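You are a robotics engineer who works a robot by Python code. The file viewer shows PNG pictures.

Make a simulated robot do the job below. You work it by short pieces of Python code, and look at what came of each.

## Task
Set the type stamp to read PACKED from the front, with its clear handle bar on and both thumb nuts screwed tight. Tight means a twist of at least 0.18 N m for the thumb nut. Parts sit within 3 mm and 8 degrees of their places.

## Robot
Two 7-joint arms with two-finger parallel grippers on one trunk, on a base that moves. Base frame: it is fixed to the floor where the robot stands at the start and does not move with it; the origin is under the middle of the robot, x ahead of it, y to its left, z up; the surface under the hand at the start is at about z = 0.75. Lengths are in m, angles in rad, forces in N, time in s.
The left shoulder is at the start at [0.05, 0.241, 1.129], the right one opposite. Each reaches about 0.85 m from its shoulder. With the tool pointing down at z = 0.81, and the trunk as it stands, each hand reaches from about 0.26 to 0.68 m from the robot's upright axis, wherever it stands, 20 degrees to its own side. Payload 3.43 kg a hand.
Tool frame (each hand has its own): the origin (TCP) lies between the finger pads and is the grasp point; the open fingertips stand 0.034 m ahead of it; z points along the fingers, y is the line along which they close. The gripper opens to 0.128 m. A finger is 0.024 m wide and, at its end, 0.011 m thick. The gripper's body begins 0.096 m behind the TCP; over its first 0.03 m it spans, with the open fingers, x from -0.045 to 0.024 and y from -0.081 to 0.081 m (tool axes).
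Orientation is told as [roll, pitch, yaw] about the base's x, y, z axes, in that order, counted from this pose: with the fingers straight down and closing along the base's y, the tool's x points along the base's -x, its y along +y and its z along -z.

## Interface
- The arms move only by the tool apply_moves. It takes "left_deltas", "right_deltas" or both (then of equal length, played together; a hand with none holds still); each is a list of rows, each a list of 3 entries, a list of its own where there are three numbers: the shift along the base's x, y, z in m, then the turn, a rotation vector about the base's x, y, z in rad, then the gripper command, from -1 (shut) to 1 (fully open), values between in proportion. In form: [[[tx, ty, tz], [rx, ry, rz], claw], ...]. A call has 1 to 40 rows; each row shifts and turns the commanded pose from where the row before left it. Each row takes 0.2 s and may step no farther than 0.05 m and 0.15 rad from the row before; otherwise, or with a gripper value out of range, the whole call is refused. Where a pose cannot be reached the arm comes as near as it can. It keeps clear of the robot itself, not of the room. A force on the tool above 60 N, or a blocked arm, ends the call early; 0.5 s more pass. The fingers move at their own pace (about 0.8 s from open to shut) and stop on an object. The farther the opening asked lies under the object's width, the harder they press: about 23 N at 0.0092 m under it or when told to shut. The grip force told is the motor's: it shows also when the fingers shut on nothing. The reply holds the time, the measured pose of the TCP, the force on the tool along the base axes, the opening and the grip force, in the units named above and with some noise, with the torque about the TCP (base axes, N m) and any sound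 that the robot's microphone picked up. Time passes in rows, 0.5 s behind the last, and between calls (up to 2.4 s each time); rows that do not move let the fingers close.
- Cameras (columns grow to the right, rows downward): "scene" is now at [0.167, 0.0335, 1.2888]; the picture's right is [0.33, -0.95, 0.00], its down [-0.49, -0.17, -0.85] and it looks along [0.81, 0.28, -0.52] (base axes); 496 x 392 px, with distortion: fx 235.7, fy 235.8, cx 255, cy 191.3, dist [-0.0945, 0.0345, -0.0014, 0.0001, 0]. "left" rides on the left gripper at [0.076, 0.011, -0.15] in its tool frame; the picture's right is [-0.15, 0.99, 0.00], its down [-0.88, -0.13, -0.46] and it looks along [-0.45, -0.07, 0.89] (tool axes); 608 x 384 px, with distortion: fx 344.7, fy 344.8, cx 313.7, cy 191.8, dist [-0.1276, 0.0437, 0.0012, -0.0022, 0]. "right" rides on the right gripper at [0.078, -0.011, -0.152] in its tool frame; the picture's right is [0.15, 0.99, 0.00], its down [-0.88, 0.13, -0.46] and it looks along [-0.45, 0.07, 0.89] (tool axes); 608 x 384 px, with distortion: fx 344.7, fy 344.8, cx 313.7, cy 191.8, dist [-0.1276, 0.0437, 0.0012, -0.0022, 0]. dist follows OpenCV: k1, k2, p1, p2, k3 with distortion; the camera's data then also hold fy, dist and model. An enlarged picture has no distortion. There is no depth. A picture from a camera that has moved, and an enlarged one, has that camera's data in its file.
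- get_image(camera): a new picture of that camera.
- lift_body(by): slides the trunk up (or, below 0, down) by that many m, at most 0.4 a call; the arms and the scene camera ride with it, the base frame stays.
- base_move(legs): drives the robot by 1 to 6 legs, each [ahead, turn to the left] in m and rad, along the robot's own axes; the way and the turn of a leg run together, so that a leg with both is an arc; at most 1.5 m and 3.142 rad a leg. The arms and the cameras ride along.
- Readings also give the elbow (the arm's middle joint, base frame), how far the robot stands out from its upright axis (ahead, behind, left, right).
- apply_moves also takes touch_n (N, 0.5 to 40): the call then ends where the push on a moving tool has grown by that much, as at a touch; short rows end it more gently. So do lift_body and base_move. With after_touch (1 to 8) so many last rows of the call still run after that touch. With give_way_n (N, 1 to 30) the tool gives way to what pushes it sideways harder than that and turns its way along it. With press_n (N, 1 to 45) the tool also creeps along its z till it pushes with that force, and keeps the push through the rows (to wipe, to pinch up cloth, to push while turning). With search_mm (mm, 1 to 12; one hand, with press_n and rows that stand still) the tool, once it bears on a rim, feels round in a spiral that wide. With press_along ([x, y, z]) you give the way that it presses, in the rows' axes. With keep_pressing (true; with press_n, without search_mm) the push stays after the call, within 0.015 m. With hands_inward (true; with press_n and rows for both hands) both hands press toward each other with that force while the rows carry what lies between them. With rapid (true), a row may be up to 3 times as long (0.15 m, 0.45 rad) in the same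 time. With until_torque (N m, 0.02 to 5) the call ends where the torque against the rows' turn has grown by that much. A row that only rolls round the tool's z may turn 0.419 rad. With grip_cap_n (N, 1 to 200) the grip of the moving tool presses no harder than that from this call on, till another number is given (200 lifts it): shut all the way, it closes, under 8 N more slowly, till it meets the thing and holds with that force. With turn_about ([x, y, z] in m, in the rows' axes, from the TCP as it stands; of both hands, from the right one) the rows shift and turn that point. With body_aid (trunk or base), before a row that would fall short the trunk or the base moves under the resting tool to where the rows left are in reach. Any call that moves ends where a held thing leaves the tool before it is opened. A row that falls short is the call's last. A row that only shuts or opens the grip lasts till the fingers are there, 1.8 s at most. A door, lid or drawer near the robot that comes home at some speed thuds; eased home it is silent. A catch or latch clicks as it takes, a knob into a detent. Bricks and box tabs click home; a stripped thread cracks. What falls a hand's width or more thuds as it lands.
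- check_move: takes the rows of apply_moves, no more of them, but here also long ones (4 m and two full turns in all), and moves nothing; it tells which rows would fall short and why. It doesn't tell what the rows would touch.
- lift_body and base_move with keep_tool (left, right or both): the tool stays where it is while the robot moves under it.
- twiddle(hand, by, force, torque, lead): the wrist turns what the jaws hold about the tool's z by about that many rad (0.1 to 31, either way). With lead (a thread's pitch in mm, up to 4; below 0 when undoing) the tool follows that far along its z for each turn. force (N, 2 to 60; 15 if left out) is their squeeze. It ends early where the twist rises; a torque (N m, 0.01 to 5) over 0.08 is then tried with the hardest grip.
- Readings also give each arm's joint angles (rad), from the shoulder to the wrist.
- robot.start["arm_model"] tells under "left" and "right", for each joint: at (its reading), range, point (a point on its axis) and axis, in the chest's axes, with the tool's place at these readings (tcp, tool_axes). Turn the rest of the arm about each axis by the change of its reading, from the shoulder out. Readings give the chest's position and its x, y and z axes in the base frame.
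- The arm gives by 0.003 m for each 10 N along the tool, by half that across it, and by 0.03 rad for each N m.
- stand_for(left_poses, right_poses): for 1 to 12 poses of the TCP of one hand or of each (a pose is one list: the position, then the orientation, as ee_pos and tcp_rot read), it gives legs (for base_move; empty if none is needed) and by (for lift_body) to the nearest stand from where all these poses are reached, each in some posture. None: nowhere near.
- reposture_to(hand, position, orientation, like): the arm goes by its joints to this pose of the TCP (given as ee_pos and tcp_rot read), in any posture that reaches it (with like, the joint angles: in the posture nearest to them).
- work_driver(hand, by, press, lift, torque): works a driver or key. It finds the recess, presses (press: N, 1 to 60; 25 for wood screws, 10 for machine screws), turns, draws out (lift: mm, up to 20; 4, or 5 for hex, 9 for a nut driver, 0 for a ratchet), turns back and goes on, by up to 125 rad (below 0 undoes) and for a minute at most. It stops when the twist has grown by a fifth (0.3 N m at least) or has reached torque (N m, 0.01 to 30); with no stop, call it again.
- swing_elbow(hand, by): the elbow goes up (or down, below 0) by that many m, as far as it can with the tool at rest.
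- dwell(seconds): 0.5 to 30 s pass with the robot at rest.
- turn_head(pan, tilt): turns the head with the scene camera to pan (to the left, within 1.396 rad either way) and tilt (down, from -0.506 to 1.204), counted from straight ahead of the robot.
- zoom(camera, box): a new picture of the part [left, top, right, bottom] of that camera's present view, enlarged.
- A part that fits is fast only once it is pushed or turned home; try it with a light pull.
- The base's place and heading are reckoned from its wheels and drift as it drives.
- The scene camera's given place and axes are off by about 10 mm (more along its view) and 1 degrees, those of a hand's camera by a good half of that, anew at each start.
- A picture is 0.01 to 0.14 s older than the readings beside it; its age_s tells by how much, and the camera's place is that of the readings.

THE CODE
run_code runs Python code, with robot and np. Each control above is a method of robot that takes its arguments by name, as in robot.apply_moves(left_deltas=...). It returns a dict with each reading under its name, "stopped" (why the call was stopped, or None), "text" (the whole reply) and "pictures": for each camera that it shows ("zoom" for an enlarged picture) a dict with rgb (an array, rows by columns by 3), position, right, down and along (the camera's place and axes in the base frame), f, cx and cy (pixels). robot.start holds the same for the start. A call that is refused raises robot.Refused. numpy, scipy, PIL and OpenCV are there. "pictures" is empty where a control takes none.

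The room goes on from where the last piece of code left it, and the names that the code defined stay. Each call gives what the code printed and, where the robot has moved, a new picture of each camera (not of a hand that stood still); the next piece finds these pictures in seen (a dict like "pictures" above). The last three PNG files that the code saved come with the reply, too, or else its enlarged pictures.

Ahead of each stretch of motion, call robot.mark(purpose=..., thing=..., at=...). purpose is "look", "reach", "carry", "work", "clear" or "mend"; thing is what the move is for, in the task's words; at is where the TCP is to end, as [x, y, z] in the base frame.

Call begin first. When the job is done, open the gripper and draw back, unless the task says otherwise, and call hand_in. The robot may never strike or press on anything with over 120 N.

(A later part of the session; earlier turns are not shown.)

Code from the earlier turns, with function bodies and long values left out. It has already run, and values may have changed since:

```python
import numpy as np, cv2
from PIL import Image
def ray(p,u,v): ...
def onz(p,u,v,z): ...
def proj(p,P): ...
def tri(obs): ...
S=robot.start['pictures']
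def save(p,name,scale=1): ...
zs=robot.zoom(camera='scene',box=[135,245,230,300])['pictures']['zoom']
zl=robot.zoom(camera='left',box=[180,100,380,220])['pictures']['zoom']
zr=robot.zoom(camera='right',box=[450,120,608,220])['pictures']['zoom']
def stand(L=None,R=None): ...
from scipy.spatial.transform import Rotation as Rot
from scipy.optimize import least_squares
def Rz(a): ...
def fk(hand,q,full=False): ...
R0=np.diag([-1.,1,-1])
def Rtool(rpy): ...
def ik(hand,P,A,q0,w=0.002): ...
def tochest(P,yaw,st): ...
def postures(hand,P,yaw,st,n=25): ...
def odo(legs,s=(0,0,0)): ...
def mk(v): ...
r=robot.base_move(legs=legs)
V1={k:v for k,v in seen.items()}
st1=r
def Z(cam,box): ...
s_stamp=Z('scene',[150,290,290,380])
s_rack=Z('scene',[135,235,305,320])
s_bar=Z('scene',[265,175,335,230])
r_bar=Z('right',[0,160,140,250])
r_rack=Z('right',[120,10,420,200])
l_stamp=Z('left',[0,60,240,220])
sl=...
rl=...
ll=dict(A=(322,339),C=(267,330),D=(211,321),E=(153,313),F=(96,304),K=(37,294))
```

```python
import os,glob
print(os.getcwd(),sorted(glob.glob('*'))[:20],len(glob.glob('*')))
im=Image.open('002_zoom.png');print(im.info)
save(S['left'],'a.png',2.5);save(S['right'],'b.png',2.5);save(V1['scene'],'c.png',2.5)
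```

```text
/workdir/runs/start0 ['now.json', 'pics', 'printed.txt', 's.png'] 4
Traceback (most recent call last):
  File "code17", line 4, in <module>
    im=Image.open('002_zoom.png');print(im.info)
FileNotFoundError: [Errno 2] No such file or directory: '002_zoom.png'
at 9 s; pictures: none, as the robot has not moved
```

```python
print(sorted(os.listdir('pics'))[:40])
im=Image.open('pics/002_zoom.png');print(im.info)
save(S['left'],'a.png',2.5);save(S['right'],'b.png',2.5);save(V1['scene'],'c.png',2.5)
```

```text
['000_left.json', '000_left.png', '000_right.json', '000_right.png', '000_scene.json', '000_scene.png', '001_left.json', '001_left.png', '001_right.json', '001_right.png', '001_scene.json', '001_scene.png', '002_zoom.json', '002_zoom.png', '003_zoom.json', '003_zoom.png', '004_zoom.json', '004_zoom.png', '005_zoom.json', '005_zoom.png', '006_zoom.json', '006_zoom.png', '007_zoom.json', '007_zoom.png', '008_zoom.json', '008_zoom.png', '009_zoom.json', '009_zoom.png', '010_zoom.json', '010_zoom.png', '011_zoom.json', '011_zoom.png', '012_zoom.json', '012_zoom.png', '013_zoom.json', '013_zoom.png', '018_left.json', '018_left.png', '018_right.json', '018_right.png']
{}
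at 9 s; pictures: a.png, b.png, c.png
```

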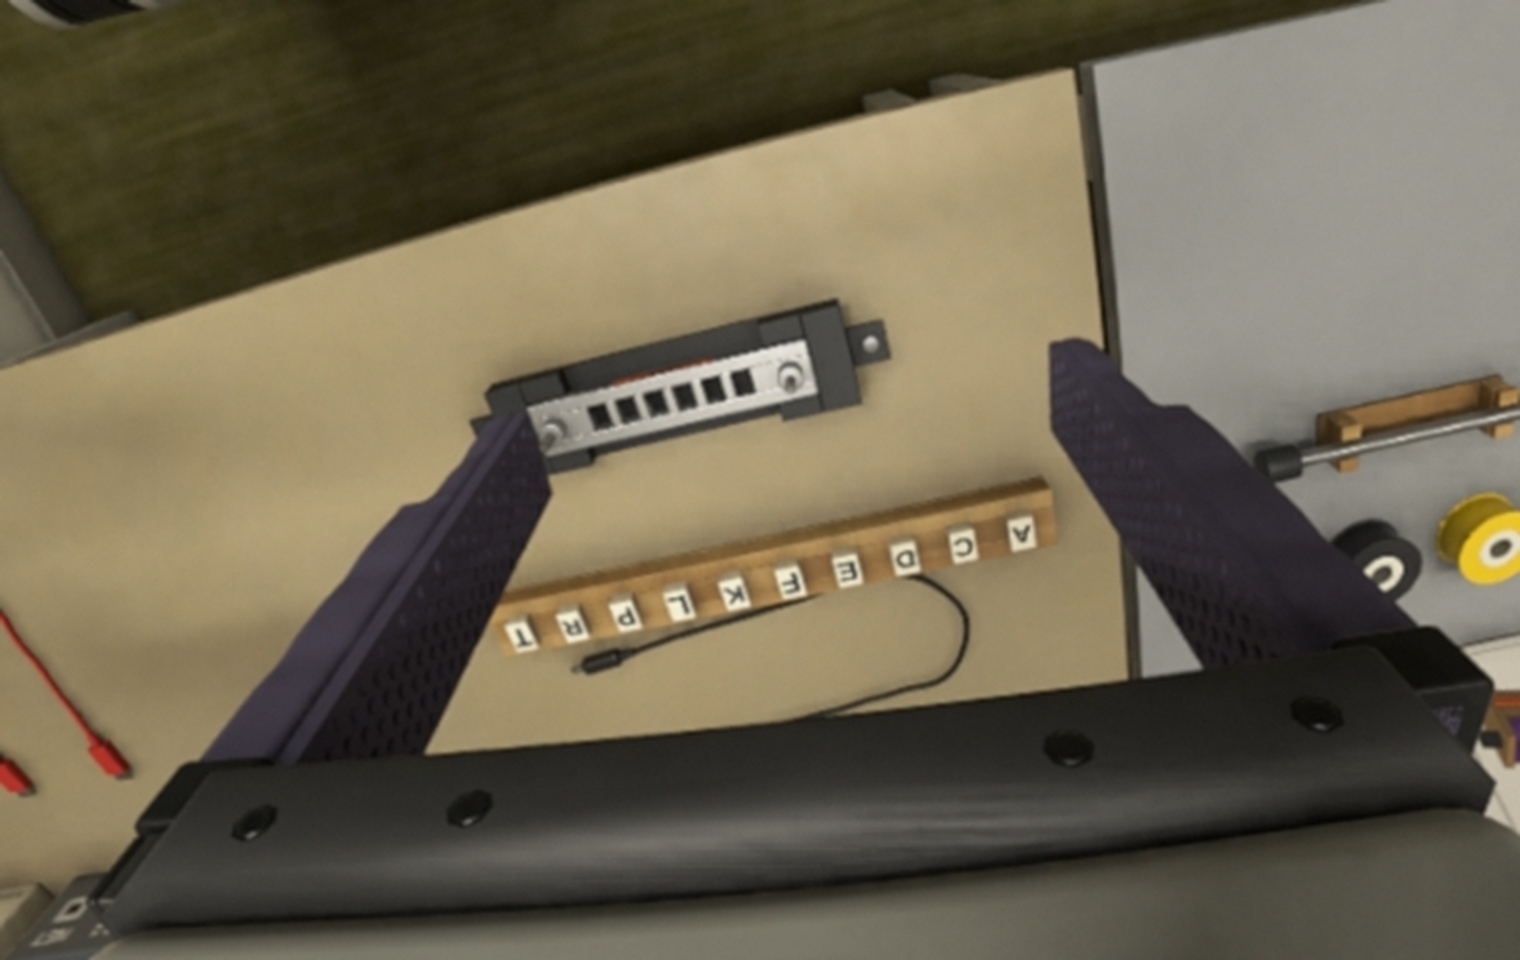

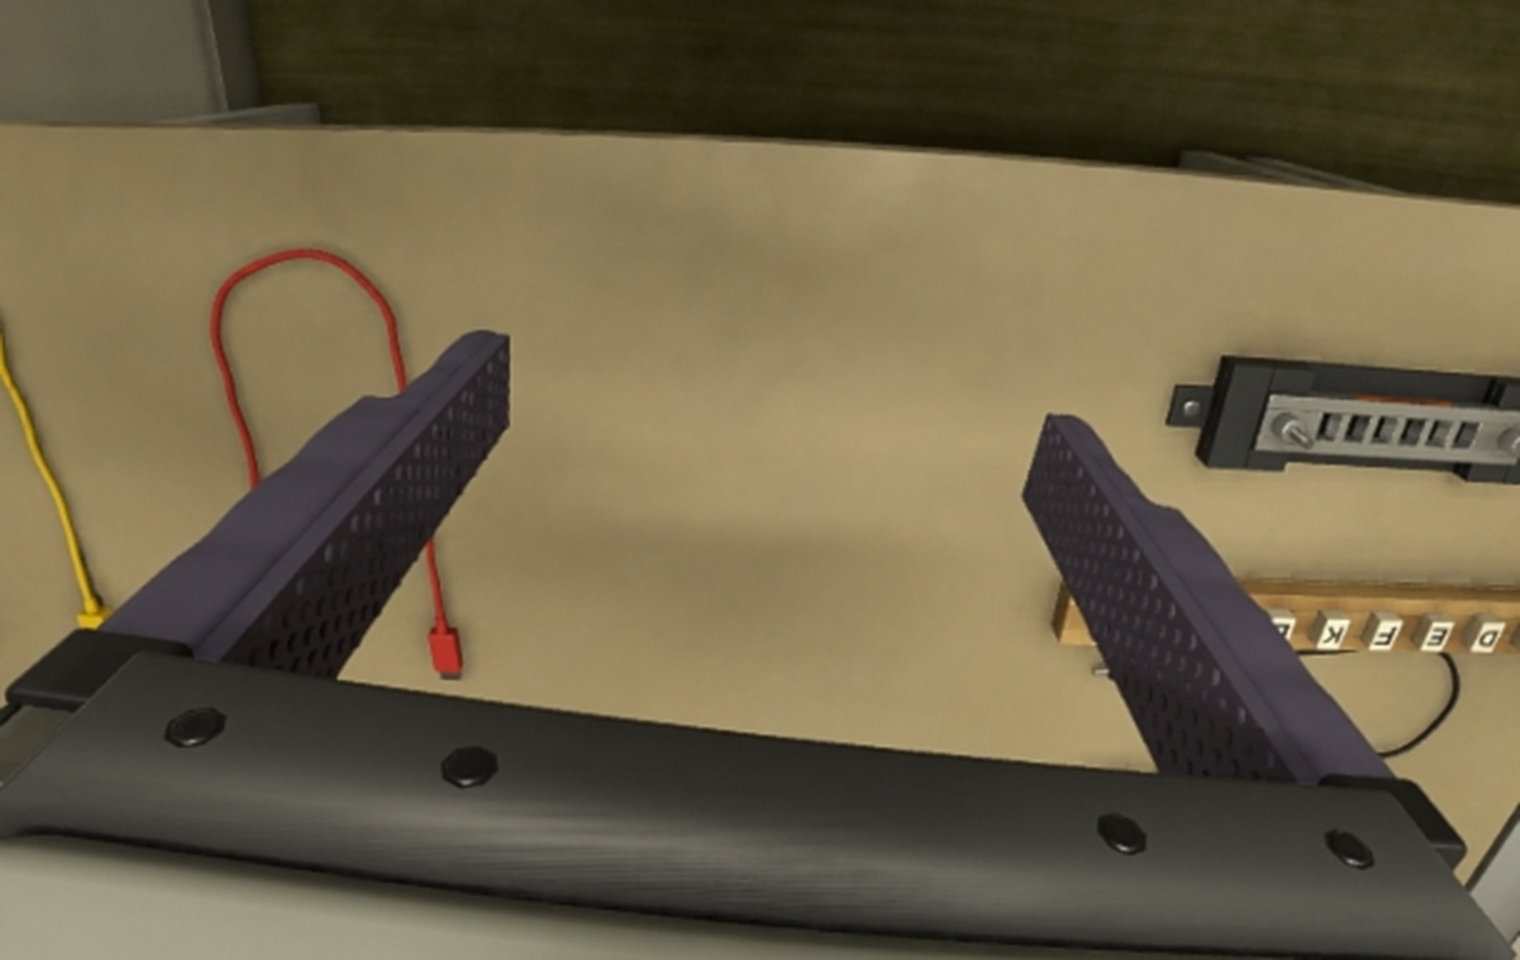

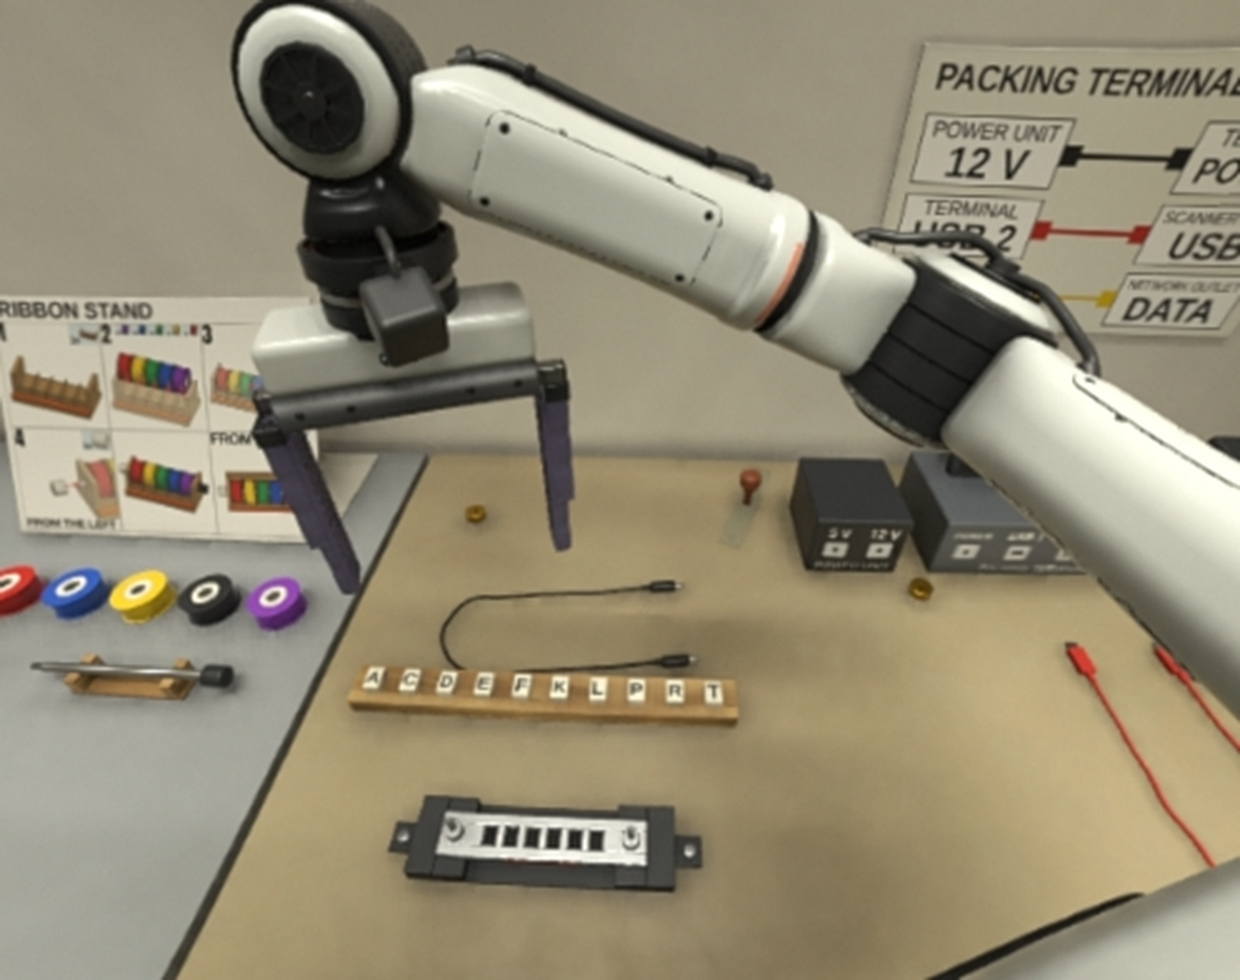

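```python
import json
def load(n):
    d=json.load(open(f'pics/{n}.json'));return d
print(load('002_zoom'))
def grid(ps,name,cols=2,scale=1):
    ims=[Image.fromarray(p['rgb'].astype(np.uint8)) for p in ps]
    w=max(i.width for i in ims);h=max(i.height for i in ims);rows=(len(ims)+cols-1)//cols
    G=Image.new('RGB',(w*cols,h*rows))
    for k,i in enumerate(ims): G.paste(i,((k%cols)*w,(k//cols)*h))
    if scale!=1: G=G.resize((int(G.width*scale),int(G.height*scale)),Image.LANCZOS)
    G.save(name)
lf1=Z('left',[160,150,270,220]);lf2=Z('left',[375,120,485,190]);rf1=Z('right',[150,120,260,190]);rf2=Z('right',[365,150,475,220])
def bright(p,g=0.6):
    q=dict(p);q['rgb']=(255*(p['rgb']/255.)**g).astype(np.uint8);return q
grid([bright(x) for x in [lf1,lf2,rf1,rf2]],'a.png')
```

```text
{'position': [0.167, 0.0335, 1.2888], 'right': [0.3267, -0.9451, 0.0], 'down': [-0.4946, -0.1709, -0.8522], 'along': [0.8054, 0.2784, -0.5233], 'f': 744.6, 'cx': 447.3, 'cy': -16.4, 'age_s': 0.02}
at 9 s; pictures: a.png
```

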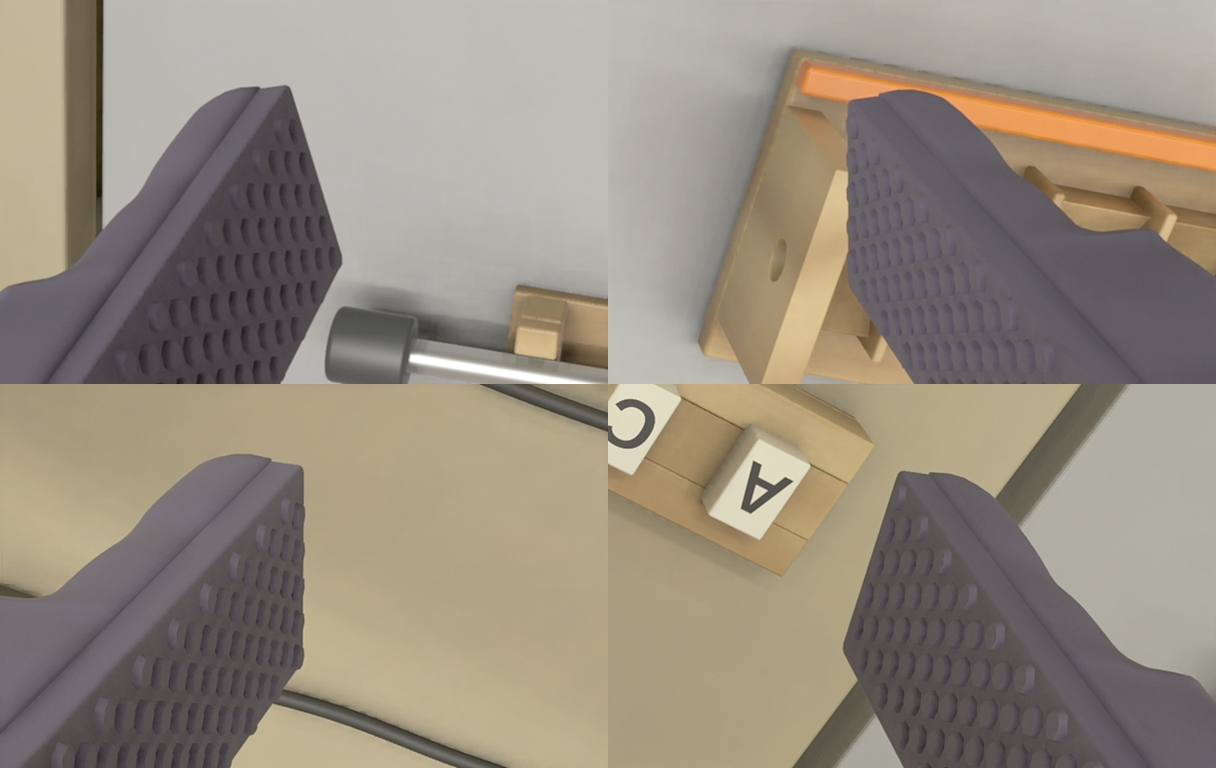

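```python
def camR(p):
    M=np.stack([p['right'],p['down'],p['along']],1).astype(float);u,_,vt=np.linalg.svd(M);return u@vt
for rd,pics in [(robot.start,S),(st1,V1)]:
    for h in ['left','right']:
        Rt=Rtool(rd[h+'_tcp_rot']);p=pics[h]
        print(h,Rt.T@(p['position']-np.array(rd[h+'_ee_pos'])),Rot.from_matrix(Rt.T@camR(p)).as_rotvec())
        P,A=fk(h,rd[h+'_joint angles']);C=np.array(rd['chest axes']).T
        print('   fk-ee',C@P+rd['chest position']-np.array(rd[h+'_ee_pos']))
lr1=Z('left',[60,290,220,350]);lr2=Z('left',[400,260,560,320]);rr1=Z('right',[50,265,210,325]);rr2=Z('right',[420,305,580,365])
grid([bright(x,0.5) for x in [lr1,lr2,rr1,rr2]],'a.png')
print(lr1['rgb'].shape,rr2['rgb'].shape)
```

```text
left [ 0.0761  0.0106 -0.149 ] [-0.3526 -0.4054  1.6836]
   fk-ee [-0.0008  0.0004  0.001 ]
right [ 0.0761 -0.0104 -0.1544] [-0.3892 -0.3352  1.3943]
   fk-ee [-0.0005  0.0002  0.0018]
left [ 0.0755  0.0123 -0.1497] [-0.352  -0.4008  1.6832]
   fk-ee [0.0013 0.0004 0.0009]
right [ 0.0791 -0.0103 -0.1526] [-0.3896 -0.3378  1.396 ]
   fk-ee [-0.0007 -0.      0.0007]
(384, 608, 3) (384, 608, 3)
at 9 s; pictures: a.png
```

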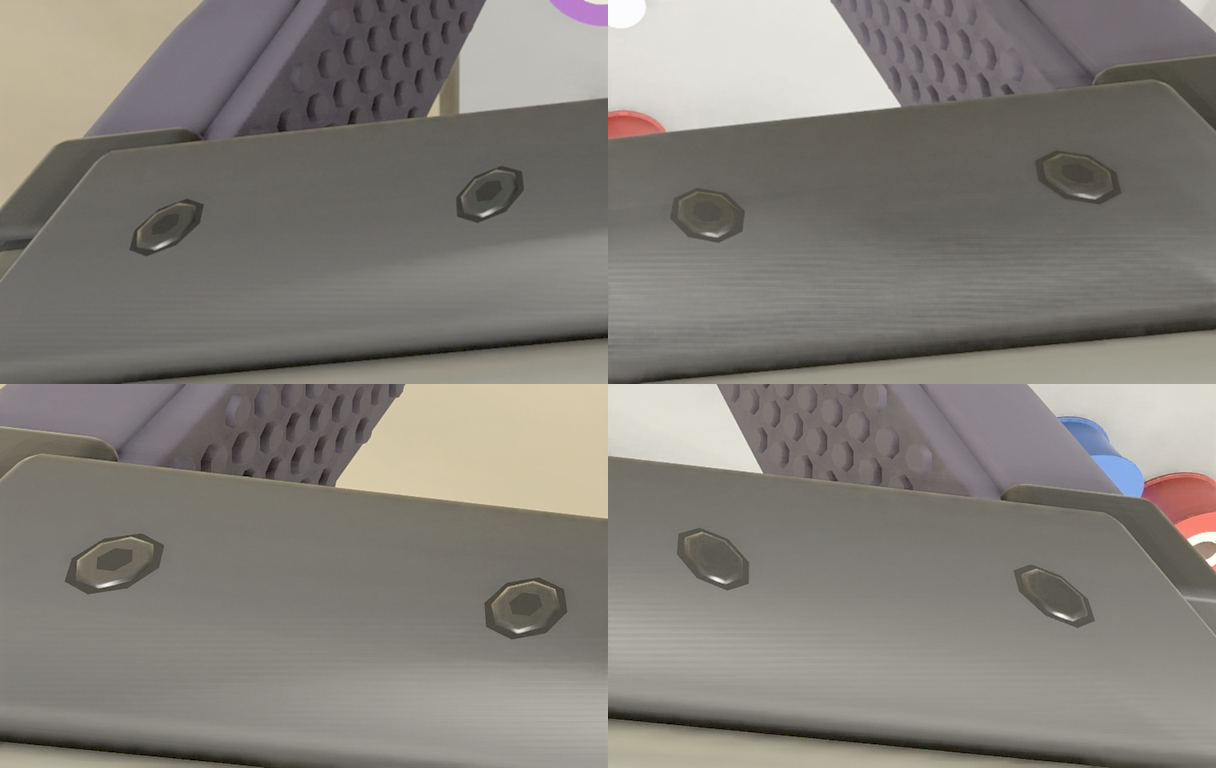

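```python
def loadp(n):
    d=json.load(open(f'pics/{n}.json'));d['rgb']=np.array(Image.open(f'pics/{n}.png').convert('RGB'));return d
NOM={'left':(np.array([0.076,0.011,-0.150]),None),'right':(np.array([0.078,-0.011,-0.152]),None)}
def nomR(s):
    # camera axes in tool frame
    r=np.array([0.1476*s,0.9891,0]);d=np.array([-0.8803,0.1314*s,-0.4559]);a=np.cross(r,d)
    u,_,vt=np.linalg.svd(np.stack([r,d,a],1));return u@vt
NOM={'left':(NOM['left'][0],nomR(-1)),'right':(NOM['right'][0],nomR(1))}
def nxy(p,u,v):
    o,r=ray(p,u,v);c=np.linalg.solve(np.stack([p['right'],p['down'],p['along']],1),r);return c[:2]/c[2]
OBS=[] # (cam,epoch,viewkey,Rc,pc,xy,sig,name)
def ob(cam,ep,p,name,u,v,sig=1.0):
    key=(cam,ep)+tuple(np.round(p['position'],4))
    OBS.append((cam,ep,key,camR(p),np.array(p['position'],float),nxy(p,u,v),sig/p['f'],name))
TOB=[]
def tob(cam,p,fn,u,v,sig=2.0): TOB.append((cam,nxy(p,u,v),sig/p['f'],fn))
# g = hx,hy_extra,hz,xs,y1,y2,zs
def tip(sx,sy,w=0.128): return lambda g:np.array([sx*g[0],sy*(w/2+g[1]),g[2]])
def scr(i,sy): return lambda g:np.array([g[3],sy*g[4+i],g[6]])
tob('left',lf1,tip(1,-1),289,86);tob('left',lf1,tip(-1,-1),342,265);tob('left',lf2,tip(1,1),240,101);tob('left',lf2,tip(-1,1),240,282,3)
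tob('right',rf1,tip(1,-1),303,83);tob('right',rf1,tip(-1,-1),303,284,3);tob('right',rf2,tip(1,1),291,87);tob('right',rf2,tip(-1,1),235,266)
for c,p,f_,u,v in [('left',lr1,scr(1,-1),166,227),('left',lr1,scr(0,-1),490,194),('left',lr2,scr(0,1),100,215),('left',lr2,scr(1,1),470,176),('right',rr1,scr(1,-1),114,179),('right',rr1,scr(0,-1),525,224),('right',rr2,scr(0,1),105,175),('right',rr2,scr(1,1),447,212)]: tob(c,p,f_,u,v,2)
for k in sl:
    ob('scene',1,s_rack,k,*sl[k],1.5);ob('right',1,r_rack,k,*rl[k],1.5)
for k in ll: ob('left',1,l_stamp,k,*ll[k],1.5)
p2=loadp('002_zoom');p4=loadp('004_zoom');p5=loadp('005_zoom');p6=loadp('006_zoom');p8=loadp('008_zoom')
for k,uv in zip('ACDEFKLPRT',[(102,97),(133,102),(165,108),(197,114),(230,120),(264,125),(298,131),(333,137),(368,143),(404,149)]): ob('scene',0,p2,k,*uv,1.5)
for k,uv in zip('ACDEFKLPRT',[(530,152),(475,164),(422,175),(370,186),(318,196),(266,206),(216,216),(166,227),(118,237),(70,247)]): ob('left',0,p4,k,*uv,1.5)
for k,uv in zip('KFED',[(1332,634),(1383,635),(1434,636),(1485,636)]): ob('right',0,S['right'],k,uv[0]/2.5-0.3,uv[1]/2.5-0.3,0.7)
ob('scene',0,zs,'screwL',48,152,2);ob('left',0,zl,'screwL',511,128);ob('scene',1,s_stamp,'screwL',45,189,2);ob('left',1,l_stamp,'screwL',217,121);ob('right',1,r_rack,'screwL',568,81)
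ob('scene',0,zs,'screwR',440,233,2);ob('right',0,zr,'screwR',93,175,1.5);ob('scene',1,s_stamp,'screwR',445,205,2)
ob('scene',0,zs,'studR',350,164,2);ob('right',0,zr,'studR',270,223,2);ob('left',0,zl,'studR',119,250,2);ob('scene',1,s_stamp,'studR',364,173,2)
ob('scene',0,zs,'studL',108,116,2);ob('left',0,zl,'studL',416,182,2);ob('scene',1,s_stamp,'studL',111,165,2);ob('left',1,l_stamp,'studL',83,121,2);ob('right',1,r_rack,'studL',511,40,2)
ob('scene',1,s_bar,'hole1',194,277,2);ob('right',1,r_bar,'hole1',363,115,2);ob('scene',0,p8,'hole1',127,128,2)
ob('scene',1,s_bar,'knob',247,104,3);ob('right',1,r_bar,'knob',168,295,4)
ob('scene',1,s_bar,'bc1',217,304,2);ob('right',1,r_bar,'bc1',345,71,2);ob('scene',0,p8,'bc1',137,147,2)
ob('scene',1,s_bar,'bc2',157,289,2);ob('right',1,r_bar,'bc2',414,124,2);ob('scene',0,p8,'bc2',95,131,2)
ob('scene',1,s_bar,'bc3',303,94,2);ob('right',1,r_bar,'bc3',115,321,2)
ob('scene',1,s_bar,'bc4',251,82,2);ob('right',1,r_bar,'bc4',186,364,2)
ob('scene',1,V1['scene'],'nut1',190,205,0.7);ob('right',1,V1['right'],'nut1',282,286,1);ob('scene',0,p5,'nut1',109,126,1.5)
ob('scene',1,V1['scene'],'nut2',368,235,0.7);ob('scene',0,p6,'nut2',178,207,2)
ob('left',0,S['left'],'tcorner',1073/2.5,69/2.5,1);ob('left',1,V1['left'],'tcorner',174,33,1.5)
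ob('right',0,S['right'],'plug',446/2.5,650/2.5,1);ob('left',0,S['left'],'plug',104/2.5,756/2.5,1);ob('scene',1,V1['scene'],'plug',1080/2.5,661/2.5,1);ob('scene',0,S['scene'],'plug',1019/2.5,657/2.5,1)
PT={};CAL={c:np.zeros(6) for c in ['left','right','scene']};G=np.array([0.012,0.0005,0.034,0.015,0.04,0.07,-0.1])
EXTRA=[]
def BA(cur=1,verbose=True):
    global G,EP,VW
    names=sorted({o[7] for o in OBS});keys=sorted({o[2] for o in OBS});eps=sorted({o[1] for o in OBS}-{cur})
    for n in names:
        if n not in PT:
            o=[o for o in OBS if o[7]==n][-1];r=o[3]@np.r_[o[5],1];PT[n]=o[4]+r*(0.78-o[4][2])/r[2]
    cams=['left','right','scene']
    x0=np.r_[np.concatenate([CAL[c] for c in cams]),G,np.zeros(3*len(eps)),np.zeros(6*len(keys)),np.concatenate([PT[n] for n in names])]
    ci=np.array([cams.index(o[0]) for o in OBS]);ki=np.array([keys.index(o[2]) for o in OBS]);ni=np.array([names.index(o[7]) for o in OBS]);ei=np.array([eps.index(o[1]) if o[1]!=cur else len(eps) for o in OBS])
    Rc=np.array([o[3] for o in OBS]);pc=np.array([o[4] for o in OBS]);xy=np.array([o[5] for o in OBS]);sg=np.array([o[6] for o in OBS])
    a=25;b=a+3*len(eps);c_=b+6*len(keys)
    def f(x):
        C=x[:18].reshape(3,6);g=x[18:25];E=np.vstack([x[a:b].reshape(-1,3),np.zeros(3)]);V=x[b:c_].reshape(-1,6);P=x[c_:].reshape(-1,3)
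        X=P[ni].copy();e=E[ei];cx=np.array([0.18,0.22]);d=X[:,:2]-cx
        X[:,0]+=e[:,0]-e[:,2]*d[:,1];X[:,1]+=e[:,1]+e[:,2]*d[:,0]
        Y=np.einsum('nji,nj->ni',Rc,X-pc)
        Y=Rot.from_rotvec(V[ki,:3]).inv().apply(Y-V[ki,3:])
        Y=Rot.from_rotvec(C[ci,:3]).inv().apply(Y-C[ci,3:])
        r=[((Y[:,:2]/Y[:,2:]-xy)/sg[:,None]).ravel()]
        Rm=Rot.from_rotvec(C[:,:3]).as_matrix()
        for cam,m,s,fn in TOB:
            i=cams.index(cam);y=Rm[i].T@(NOM[cam][1].T@(fn(g)-NOM[cam][0])-C[i,3:]);r.append((y[:2]/y[2]-m)/s)
        r.append((C/np.array([[.008]*3+[.004]*3]*2+[[.015]*3+[.008]*3])).ravel())
        r.append((g-[0.012,0.0005,0.034,0.015,0.04,0.07,-0.1])/[0.0005,0.001,0.001,0.02,0.02,0.02,0.02])
        r.append((E[:-1]/[0.01,0.01,0.02]).ravel())
        r.append((V/np.array([[.001]*3+[.0004]*3 if k[0]!='scene' else [.003]*3+[.001]*3 for k in keys])).ravel())
        D=dict(zip(names,P))
        for fn in EXTRA: r.append(np.atleast_1d(fn(D)))
        return np.concatenate(r)
    s=least_squares(f,x0,x_scale=0.001,loss='soft_l1',f_scale=2,max_nfev=60);x=s.x
    for i,c in enumerate(cams): CAL[c]=x[6*i:6*i+6]
    G=x[18:25];EP=dict(zip(eps,x[a:b].reshape(-1,3)));VW=dict(zip(keys,x[b:c_].reshape(-1,6)))
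    for n,P in zip(names,x[c_:].reshape(-1,3)): PT[n]=P
    cov=np.linalg.pinv(s.jac.T@s.jac);sd=np.sqrt(np.diag(cov))
    if verbose:
        print('rms',np.sqrt(np.mean(s.fun[:2*len(OBS)]**2)),'tool',np.round(s.fun[2*len(OBS):2*len(OBS)+2*len(TOB)],1))
        for i,c in enumerate(cams): print(c,CAL[c],sd[6*i:6*i+6])
        print('G',G,'EP',EP)
        for i,n in enumerate(names): print(n,PT[n],sd[c_+3*i:c_+3*i+3])
        rr=s.fun[:2*len(OBS)].reshape(-1,2)
        for o,e in zip(OBS,rr):
            if np.linalg.norm(e)>3: print('big',o[0],o[1],o[7],e)
EXTRA.append(lambda D:[(D[k][2]-D['F'][2])/0.0002 for k in 'ACDEKLPRT']+[(D['studL'][2]-D['studR'][2])/0.0002,(D['screwL'][2]-D['screwR'][2])/0.0002]+[(D[k][2]-D['tcorner'][2]-0.005)/0.002 for k in ['bc1','bc2','bc3','bc4','hole1','nut1','nut2','plug']]+[(D['screwL'][2]-D['tcorner'][2]-0.005)/0.002])
BA()
```

```text
rms 2.767223008564218 tool [-0.3 -0.4  0.4 -1.3 -0.1 -0.2  0.1  1.8  0.1  0.5 -0.3 -0.9  0.5  0.1 -0.1  0.8  0.3  0.  -0.1 -0.1 -0.3 -0.1  0.1  0.4 -0.3  0.4 -0.   0.1  0.2 -0.4 -0.
 -0.5]
left [-0.0042 -0.0025 -0.0046 -0.0006 -0.0023 -0.0106] [0.0036 0.0017 0.0012 0.0004 0.0009 0.0026]
right [ 0.0008  0.0037 -0.0023  0.0003 -0.0005 -0.0009] [0.0038 0.0019 0.0012 0.0004 0.0009 0.0025]
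scene [-0.0036  0.008  -0.0057 -0.0077  0.0146 -0.0093] [0.0045 0.0038 0.0032 0.0024 0.0031 0.0026]
G [ 0.0115 -0.0008  0.0343  0.022   0.0288  0.0525 -0.1008] EP {0: array([0.0051, 0.0048, 0.0015])}
A [0.5931 0.5551 0.7727] [0.0015 0.001  0.0026]
C [0.5969 0.5194 0.7727] [0.0015 0.0009 0.0026]
D [0.6005 0.4835 0.7727] [0.0015 0.0009 0.0026]
E [0.6044 0.4476 0.7727] [0.0014 0.0009 0.0026]
F [0.608  0.4119 0.7727] [0.0014 0.001  0.0026]
K [0.6113 0.3757 0.7727] [0.0014 0.001  0.0026]
L [0.6148 0.3397 0.7727] [0.0015 0.0011 0.0026]
P [0.6183 0.3036 0.7727] [0.0014 0.0011 0.0026]
R [0.6219 0.268  0.7727] [0.0014 0.0012 0.0026]
T [0.6254 0.2321 0.7727] [0.0014 0.0013 0.0026]
bc1 [0.8439 0.2047 0.7499] [0.0026 0.0016 0.003 ]
bc2 [0.8515 0.231  0.7491] [0.0027 0.0015 0.003 ]
bc3 [1.0007 0.1597 0.7502] [0.0041 0.0022 0.0033]
bc4 [1.0084 0.1866 0.7491] [0.0043 0.002  0.0033]
hole1 [0.8583 0.2149 0.7501] [0.0027 0.0016 0.003 ]
knob [0.9252 0.1965 0.7976] [0.0071 0.0026 0.0061]
nut1 [0.8561 0.5474 0.7499] [0.0036 0.0021 0.0034]
nut2 [ 0.8022 -0.0046  0.7504] [0.0035 0.0026 0.0033]
plug [ 0.7177 -0.1596  0.7492] [0.0028 0.003  0.0033]
screwL [0.4696 0.4777 0.7501] [0.0013 0.0009 0.0025]
screwR [0.4936 0.2446 0.7501] [0.0014 0.0012 0.0025]
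studL [0.4745 0.4307 0.7909] [0.0013 0.001  0.0025]
studR [0.4888 0.2914 0.791 ] [0.0013 0.0011 0.0025]
tcorner [0.3376 0.5975 0.7447] [0.0016 0.0014 0.0028]
big scene 0 plug [-36.8623  -5.8987]
at 9 s; pictures: none, as the robot has not moved
```

```python
OBS[:]=[o for o in OBS if not(o[0]=='scene' and o[1]==0 and o[7]=='plug')]
BA(verbose=False)
for k in ['A','P','T','studL','studR','knob','nut1','nut2','tcorner']: print(k,PT[k])
print(CAL)
LAST=st1
def toolpose(p,h):
    Rt=camR(p)@NOM[h][1].T
    return np.array(p['position'])-Rt@NOM[h][0],Rt
def rpy(R): return Rot.from_matrix(R@R0.T).as_euler('xyz')
for h in ['left','right']:
    P,R=toolpose(V1[h],h);print(h,P,rpy(R),st1[h+'_ee_pos'],st1[h+'_tcp_rot'])
def claw(w): return float(np.clip(w/0.064-1,-1,1))
def path(P0,Ra,pts,Rb=None,w0=None,w1=None,step=0.04,rstep=0.12,n=None,blend=0.03,rspan=(0,1),wspan=(0,1),ease=True):
    """smooth rows through the waypoints (corners rounded), turning and changing the grip on the way"""
    W=[np.array(P0,float)]+[np.array(p,float) for p in pts];C=[W[0]]
    for i in range(1,len(W)-1):
        a=W[i-1]-W[i];b=W[i+1]-W[i];d=min(blend,0.5*np.linalg.norm(a),0.5*np.linalg.norm(b))
        A=W[i]+a/np.linalg.norm(a)*d;B=W[i]+b/np.linalg.norm(b)*d
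        for t in np.linspace(0,1,12): C.append((1-t)**2*A+2*t*(1-t)*W[i]+t*t*B)
    C.append(W[-1]);C=np.array(C);s=np.r_[0,np.cumsum(np.linalg.norm(np.diff(C,axis=0),axis=1)+1e-9)]
    rv=np.zeros(3) if Rb is None else Rot.from_matrix(Rb@Ra.T).as_rotvec()
    def mk(n):
        t=np.linspace(0,1,n+1);u=0.35*t+0.65*(3*t*t-2*t**3) if ease else t
        Q=np.stack([np.interp(u*s[-1],s,C[:,k]) for k in range(3)],1)
        fr=np.clip((u-rspan[0])/(rspan[1]-rspan[0]),0,1);fw=np.clip((t-wspan[0])/(wspan[1]-wspan[0]),0,1)
        return [[(Q[i+1]-Q[i]).tolist(),(rv*(fr[i+1]-fr[i])).tolist(),claw(w1 if w0 is None else w0+(w1-w0)*fw[i+1])] for i in range(n)]
    m=n or 1
    while True:
        rows=mk(m)
        if max(np.linalg.norm(r[0]) for r in rows)<=step and max(np.linalg.norm(r[1]) for r in rows)<=rstep: return rows
        m+=1
PR,RR=toolpose(V1['right'],'right');PL,RL=toolpose(V1['left'],'left')
rowsR=path(PR,RR,[[0.75,0.07,0.98]],Rtool([0,0,-0.28]),w1=0.128,step=0.045)
print(len(rowsR),robot.check_move(right_deltas=rowsR)['text'])
yawS=0.1-np.pi/2
rowsL=path(PL,RL,[[0.56,0.42,0.98]],Rtool([0,0,yawS]),w1=0.128,step=0.045,rstep=0.14)
print(len(rowsL),robot.check_move(left_deltas=rowsL)['text'])
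stN=[0.181,0.221,0.43,1.1292]
q0=np.array(st1['left_joint angles'])
q1,e,m=ik('left',*tochest([0.56,0.42,0.98],yawS,stN),[1.46,0.3,-1.69,1.6,1.48,-1.6,-0.43]);print(q1,e,m)
for t in np.linspace(0,1,9):
    P,A,pts=fk('left',q0+(q1-q0)*t,True);print(Rz(0.43)@P+[0.181,0.221,1.129],A[2,2],Rz(0.43)@pts[3]+[0.181,0.221,1.129])
```

```text
A [0.5933 0.5552 0.7726]
P [0.6185 0.3035 0.7725]
T [0.6255 0.2319 0.7726]
studL [0.4746 0.4308 0.7908]
studR [0.4888 0.2914 0.7908]
knob [0.9261 0.1961 0.7972]
nut1 [0.8567 0.5475 0.7497]
nut2 [ 0.8023 -0.0055  0.75  ]
tcorner [0.3376 0.5976 0.7445]
{'left': array([-0.0046, -0.0022, -0.0045, -0.0007, -0.0023, -0.0105]), 'right': array([ 0.0003,  0.0033, -0.0023,  0.0004, -0.0006, -0.0009]), 'scene': array([-0.0033,  0.0086, -0.0047, -0.0076,  0.0146, -0.0101])}
left [0.3527 0.7946 1.0578] [0.0014 0.0006 0.4324] [0.3534, 0.7926, 1.0583] [-0.003, -0.001, 0.431]
right [0.5738 0.4195 1.0183] [0.0002 0.0004 0.4298] [0.5748, 0.4195, 1.0176] [0.001, 0.001, 0.432]
12 every row is in reach
18 left hand would fall short: row 13, 14, 15, 16, 17, 18 (row 13: joint 1, 2 at its end (1 is at the shoulder); short by 0.006 m and 0.017 rad; the last pose is in reach with the trunk moved by -0.25 m; with body_aid the robot looks for a place from which the rows are in reach)
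[ 1.904   0.286  -1.7001  1.6446  1.8872 -1.5173 -0.5716] 6.980443859555153e-06 0.4898438843416528
[0.3551 0.793  1.059 ] -0.9999999072642951 [0.0619 0.7321 1.2667]
[0.3266 0.809  1.0213] -0.9810618040557023 [0.0179 0.7412 1.2086]
[0.3404 0.7903 0.9741] -0.9210174731424303 [0.0123 0.7499 1.1412]
[0.3902 0.7414 0.9406] -0.8382917300383634 [0.0453 0.7575 1.083 ]
[0.4545 0.6686 0.9329] -0.7752809516025085 [0.1087 0.7609 1.0496]
[0.5092 0.5829 0.9461] -0.7736400619357001 [0.1877 0.7552 1.0505]
[0.541  0.5006 0.9647] -0.843513522934252 [0.265  0.7356 1.0864]
[0.5532 0.441  0.9754] -0.9456464272692272 [0.3253 0.6984 1.1494]
[0.56   0.42   0.9798] -1.000000004785599 [0.3585 0.6429 1.2256]
at 9 s; pictures: scene
```

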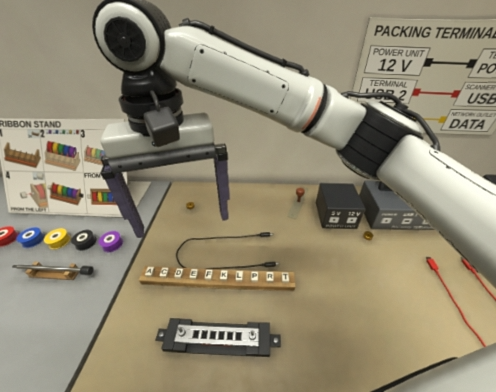

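```python
def brief(r,hands=('left','right')):
    print('t',r['time'],'stopped',r['stopped'])
    for h in hands:
        print(h,r[h+'_ee_pos'],r[h+'_tcp_rot'],'F',r[h+'_wrist_force'],'T',r[h+'_ft_torque'],'w',r[h+'_width'],'g',r[h+'_gripper_force'],'q',r[h+'_joint angles'])
        if h in r['pictures']:
            P,R=toolpose(r['pictures'][h],h);print('   by cam',P,rpy(R))
    ex=[l for l in r['text'].split('\n') if not any(l.startswith(k) for k in ['time','left_','right_','trunk','robot x','stands','chest','head'])]
    print(ex,'chest',r['chest position'])
robot.mark(purpose='reach',thing='clear handle bar',at=[0.75,0.07,0.98])
r=robot.apply_moves(right_deltas=rowsR);brief(r,['right'])
robot.mark(purpose='reach',thing='type piece P',at=[0.56,0.42,0.98])
r=robot.reposture_to(hand='left',position=[0.56,0.42,0.98],orientation=[0,0,float(yawS)],like=q1.tolist());brief(r)
```

```text
t 11.6 stopped None
right [0.7507, 0.0683, 0.9795] [0.001, 0.002, -0.281] F [-1.0, 0.1, -0.1] T [0.04, 0.01, 0.0] w 0.1281 g 0.1 q [1.691, 1.143, -1.454, 1.688, 1.651, -1.789, 1.269]
["right joints allow a turn about the tool's z of: [1.745, -4.189]"] chest [0.1814, 0.2209, 1.1289]
t 16.1 stopped None
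left [0.5595, 0.4205, 0.9798] [0.0, 0.002, -1.471] F [0.4, 0.3, -0.4] T [0.02, 0.04, -0.01] w 0.1277 g 0.1 q [1.895, 0.284, -1.691, 1.642, 1.876, -1.525, -0.569]
right [0.7507, 0.0686, 0.9792] [-0.001, 0.002, -0.281] F [-0.7, 0.3, -0.1] T [0.0, -0.02, 0.0] w 0.1281 g 0.2 q [1.719, 1.145, -1.494, 1.691, 1.66, -1.773, 1.269]
[] chest [0.1814, 0.2224, 1.1312]
at 16 s; pictures: scene, right, left
```

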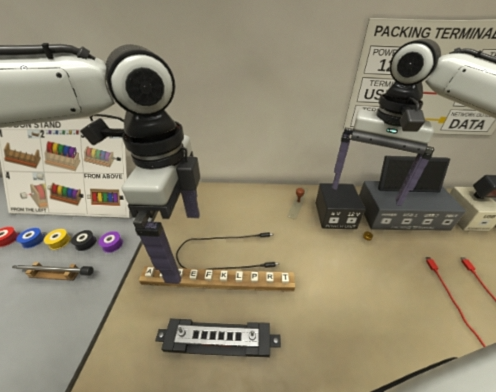

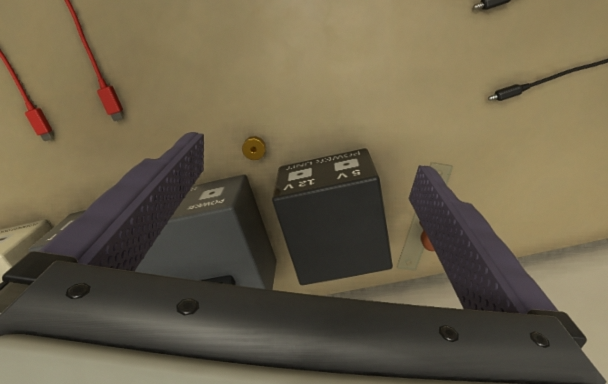

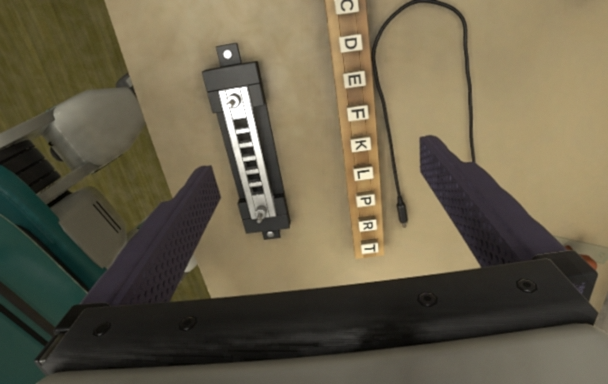

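```python
V2=dict(seen);LAST=r
for h in ['left','right']:
    P,R=toolpose(V2[h],h);print(h,P,rpy(R))
a1=Z('left',[180,35,300,135]);a2=Z('left',[200,140,320,245]);a3=Z('left',[290,0,410,130]);a4=Z('left',[305,130,425,260])
grid([a1,a2,a3,a4],'a.png')
b1=Z('right',[215,125,290,172]);b2=Z('right',[370,150,480,280])
grid([bright(b1,0.8),bright(b2,0.8)],'b.png')
print([x['rgb'].shape for x in [a1,a2,a3,a4,b1,b2]],[x['f'] for x in [a1,a2,a3,a4,b1,b2]])
```

```text
left [0.5603 0.4203 0.9784] [ 0.0018  0.0026 -1.4699]
right [0.7512 0.0684 0.9799] [-0.0008  0.0008 -0.2815]
[(384, 608, 3), (384, 608, 3), (384, 608, 3), (384, 608, 3), (384, 608, 3), (384, 608, 3)] [1238.5, 1242.7, 946.9, 999.7, 2745.8, 981.4]
at 16 s; pictures: a.png, b.png
```

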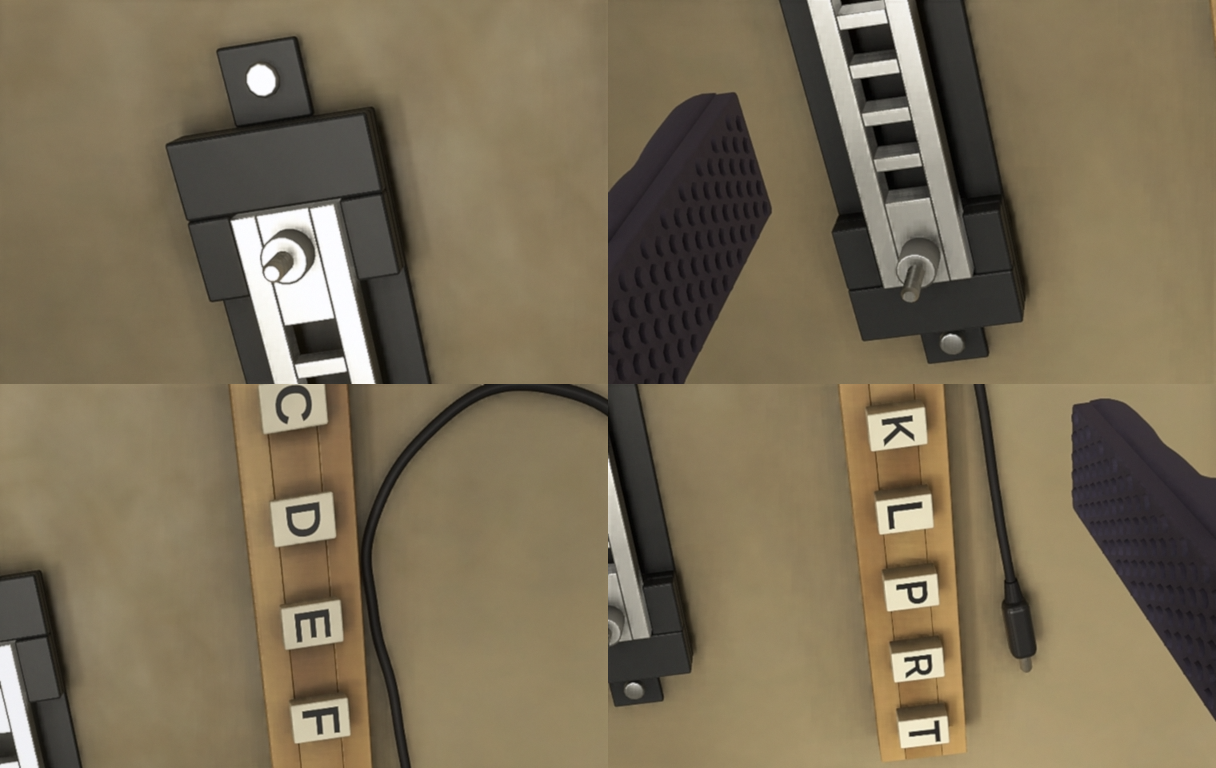

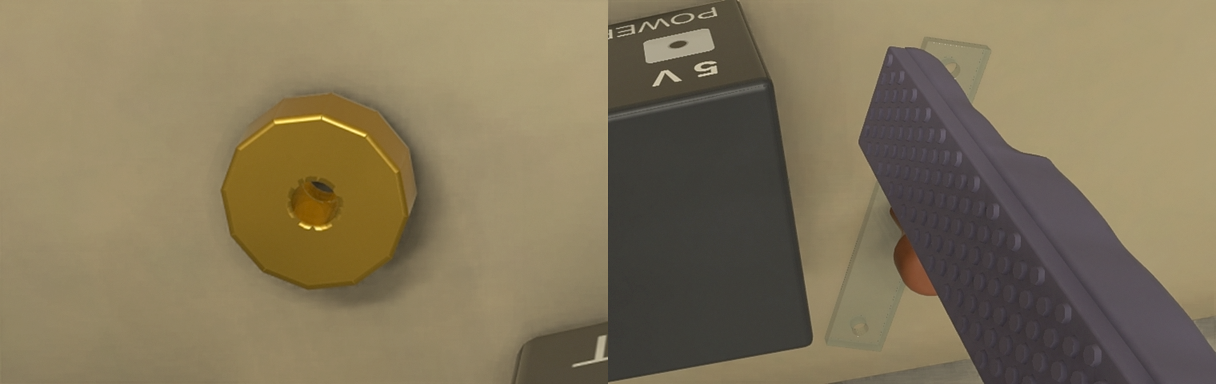

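```python
def calcam(p,cam):
    q=dict(p);R=camR(p);c=CAL[cam];Rn=R@Rot.from_rotvec(c[:3]).as_matrix()
    q['position']=np.array(p['position'])+R@c[3:];q['right'],q['down'],q['along']=Rn.T;return q
def ZP(cam,full,P,half=22):
    u,v=proj(calcam(full,cam),P)[0];W,H=(496,392) if cam=='scene' else (608,384)
    hw=half*W/H;u=np.clip(u,hw,W-hw);v=np.clip(v,half,H-half)
    return Z(cam,[int(u-hw),int(v-half),int(u+hw),int(v+half)])
ctr=(PT['studL']+PT['studR'])/2;ax=(PT['studL']-PT['studR']);ax/=np.linalg.norm(ax)
c1=ZP('left',V2['left'],ctr+ax*0.055-[0,0,0.025],32);c2=ZP('left',V2['left'],ctr-[0,0,0.025],32);c3=ZP('left',V2['left'],ctr-ax*0.055-[0,0,0.025],32);c4=ZP('left',V2['left'],PT['K'],32)
grid([c1,c2,c3,c4],'a.png',scale=1.5)
print([x['f'] for x in [c1,c2,c3,c4]])
```

```text
[1966.8, 2030.1, 2047.3, 2016.0]
at 16 s; pictures: a.png
```

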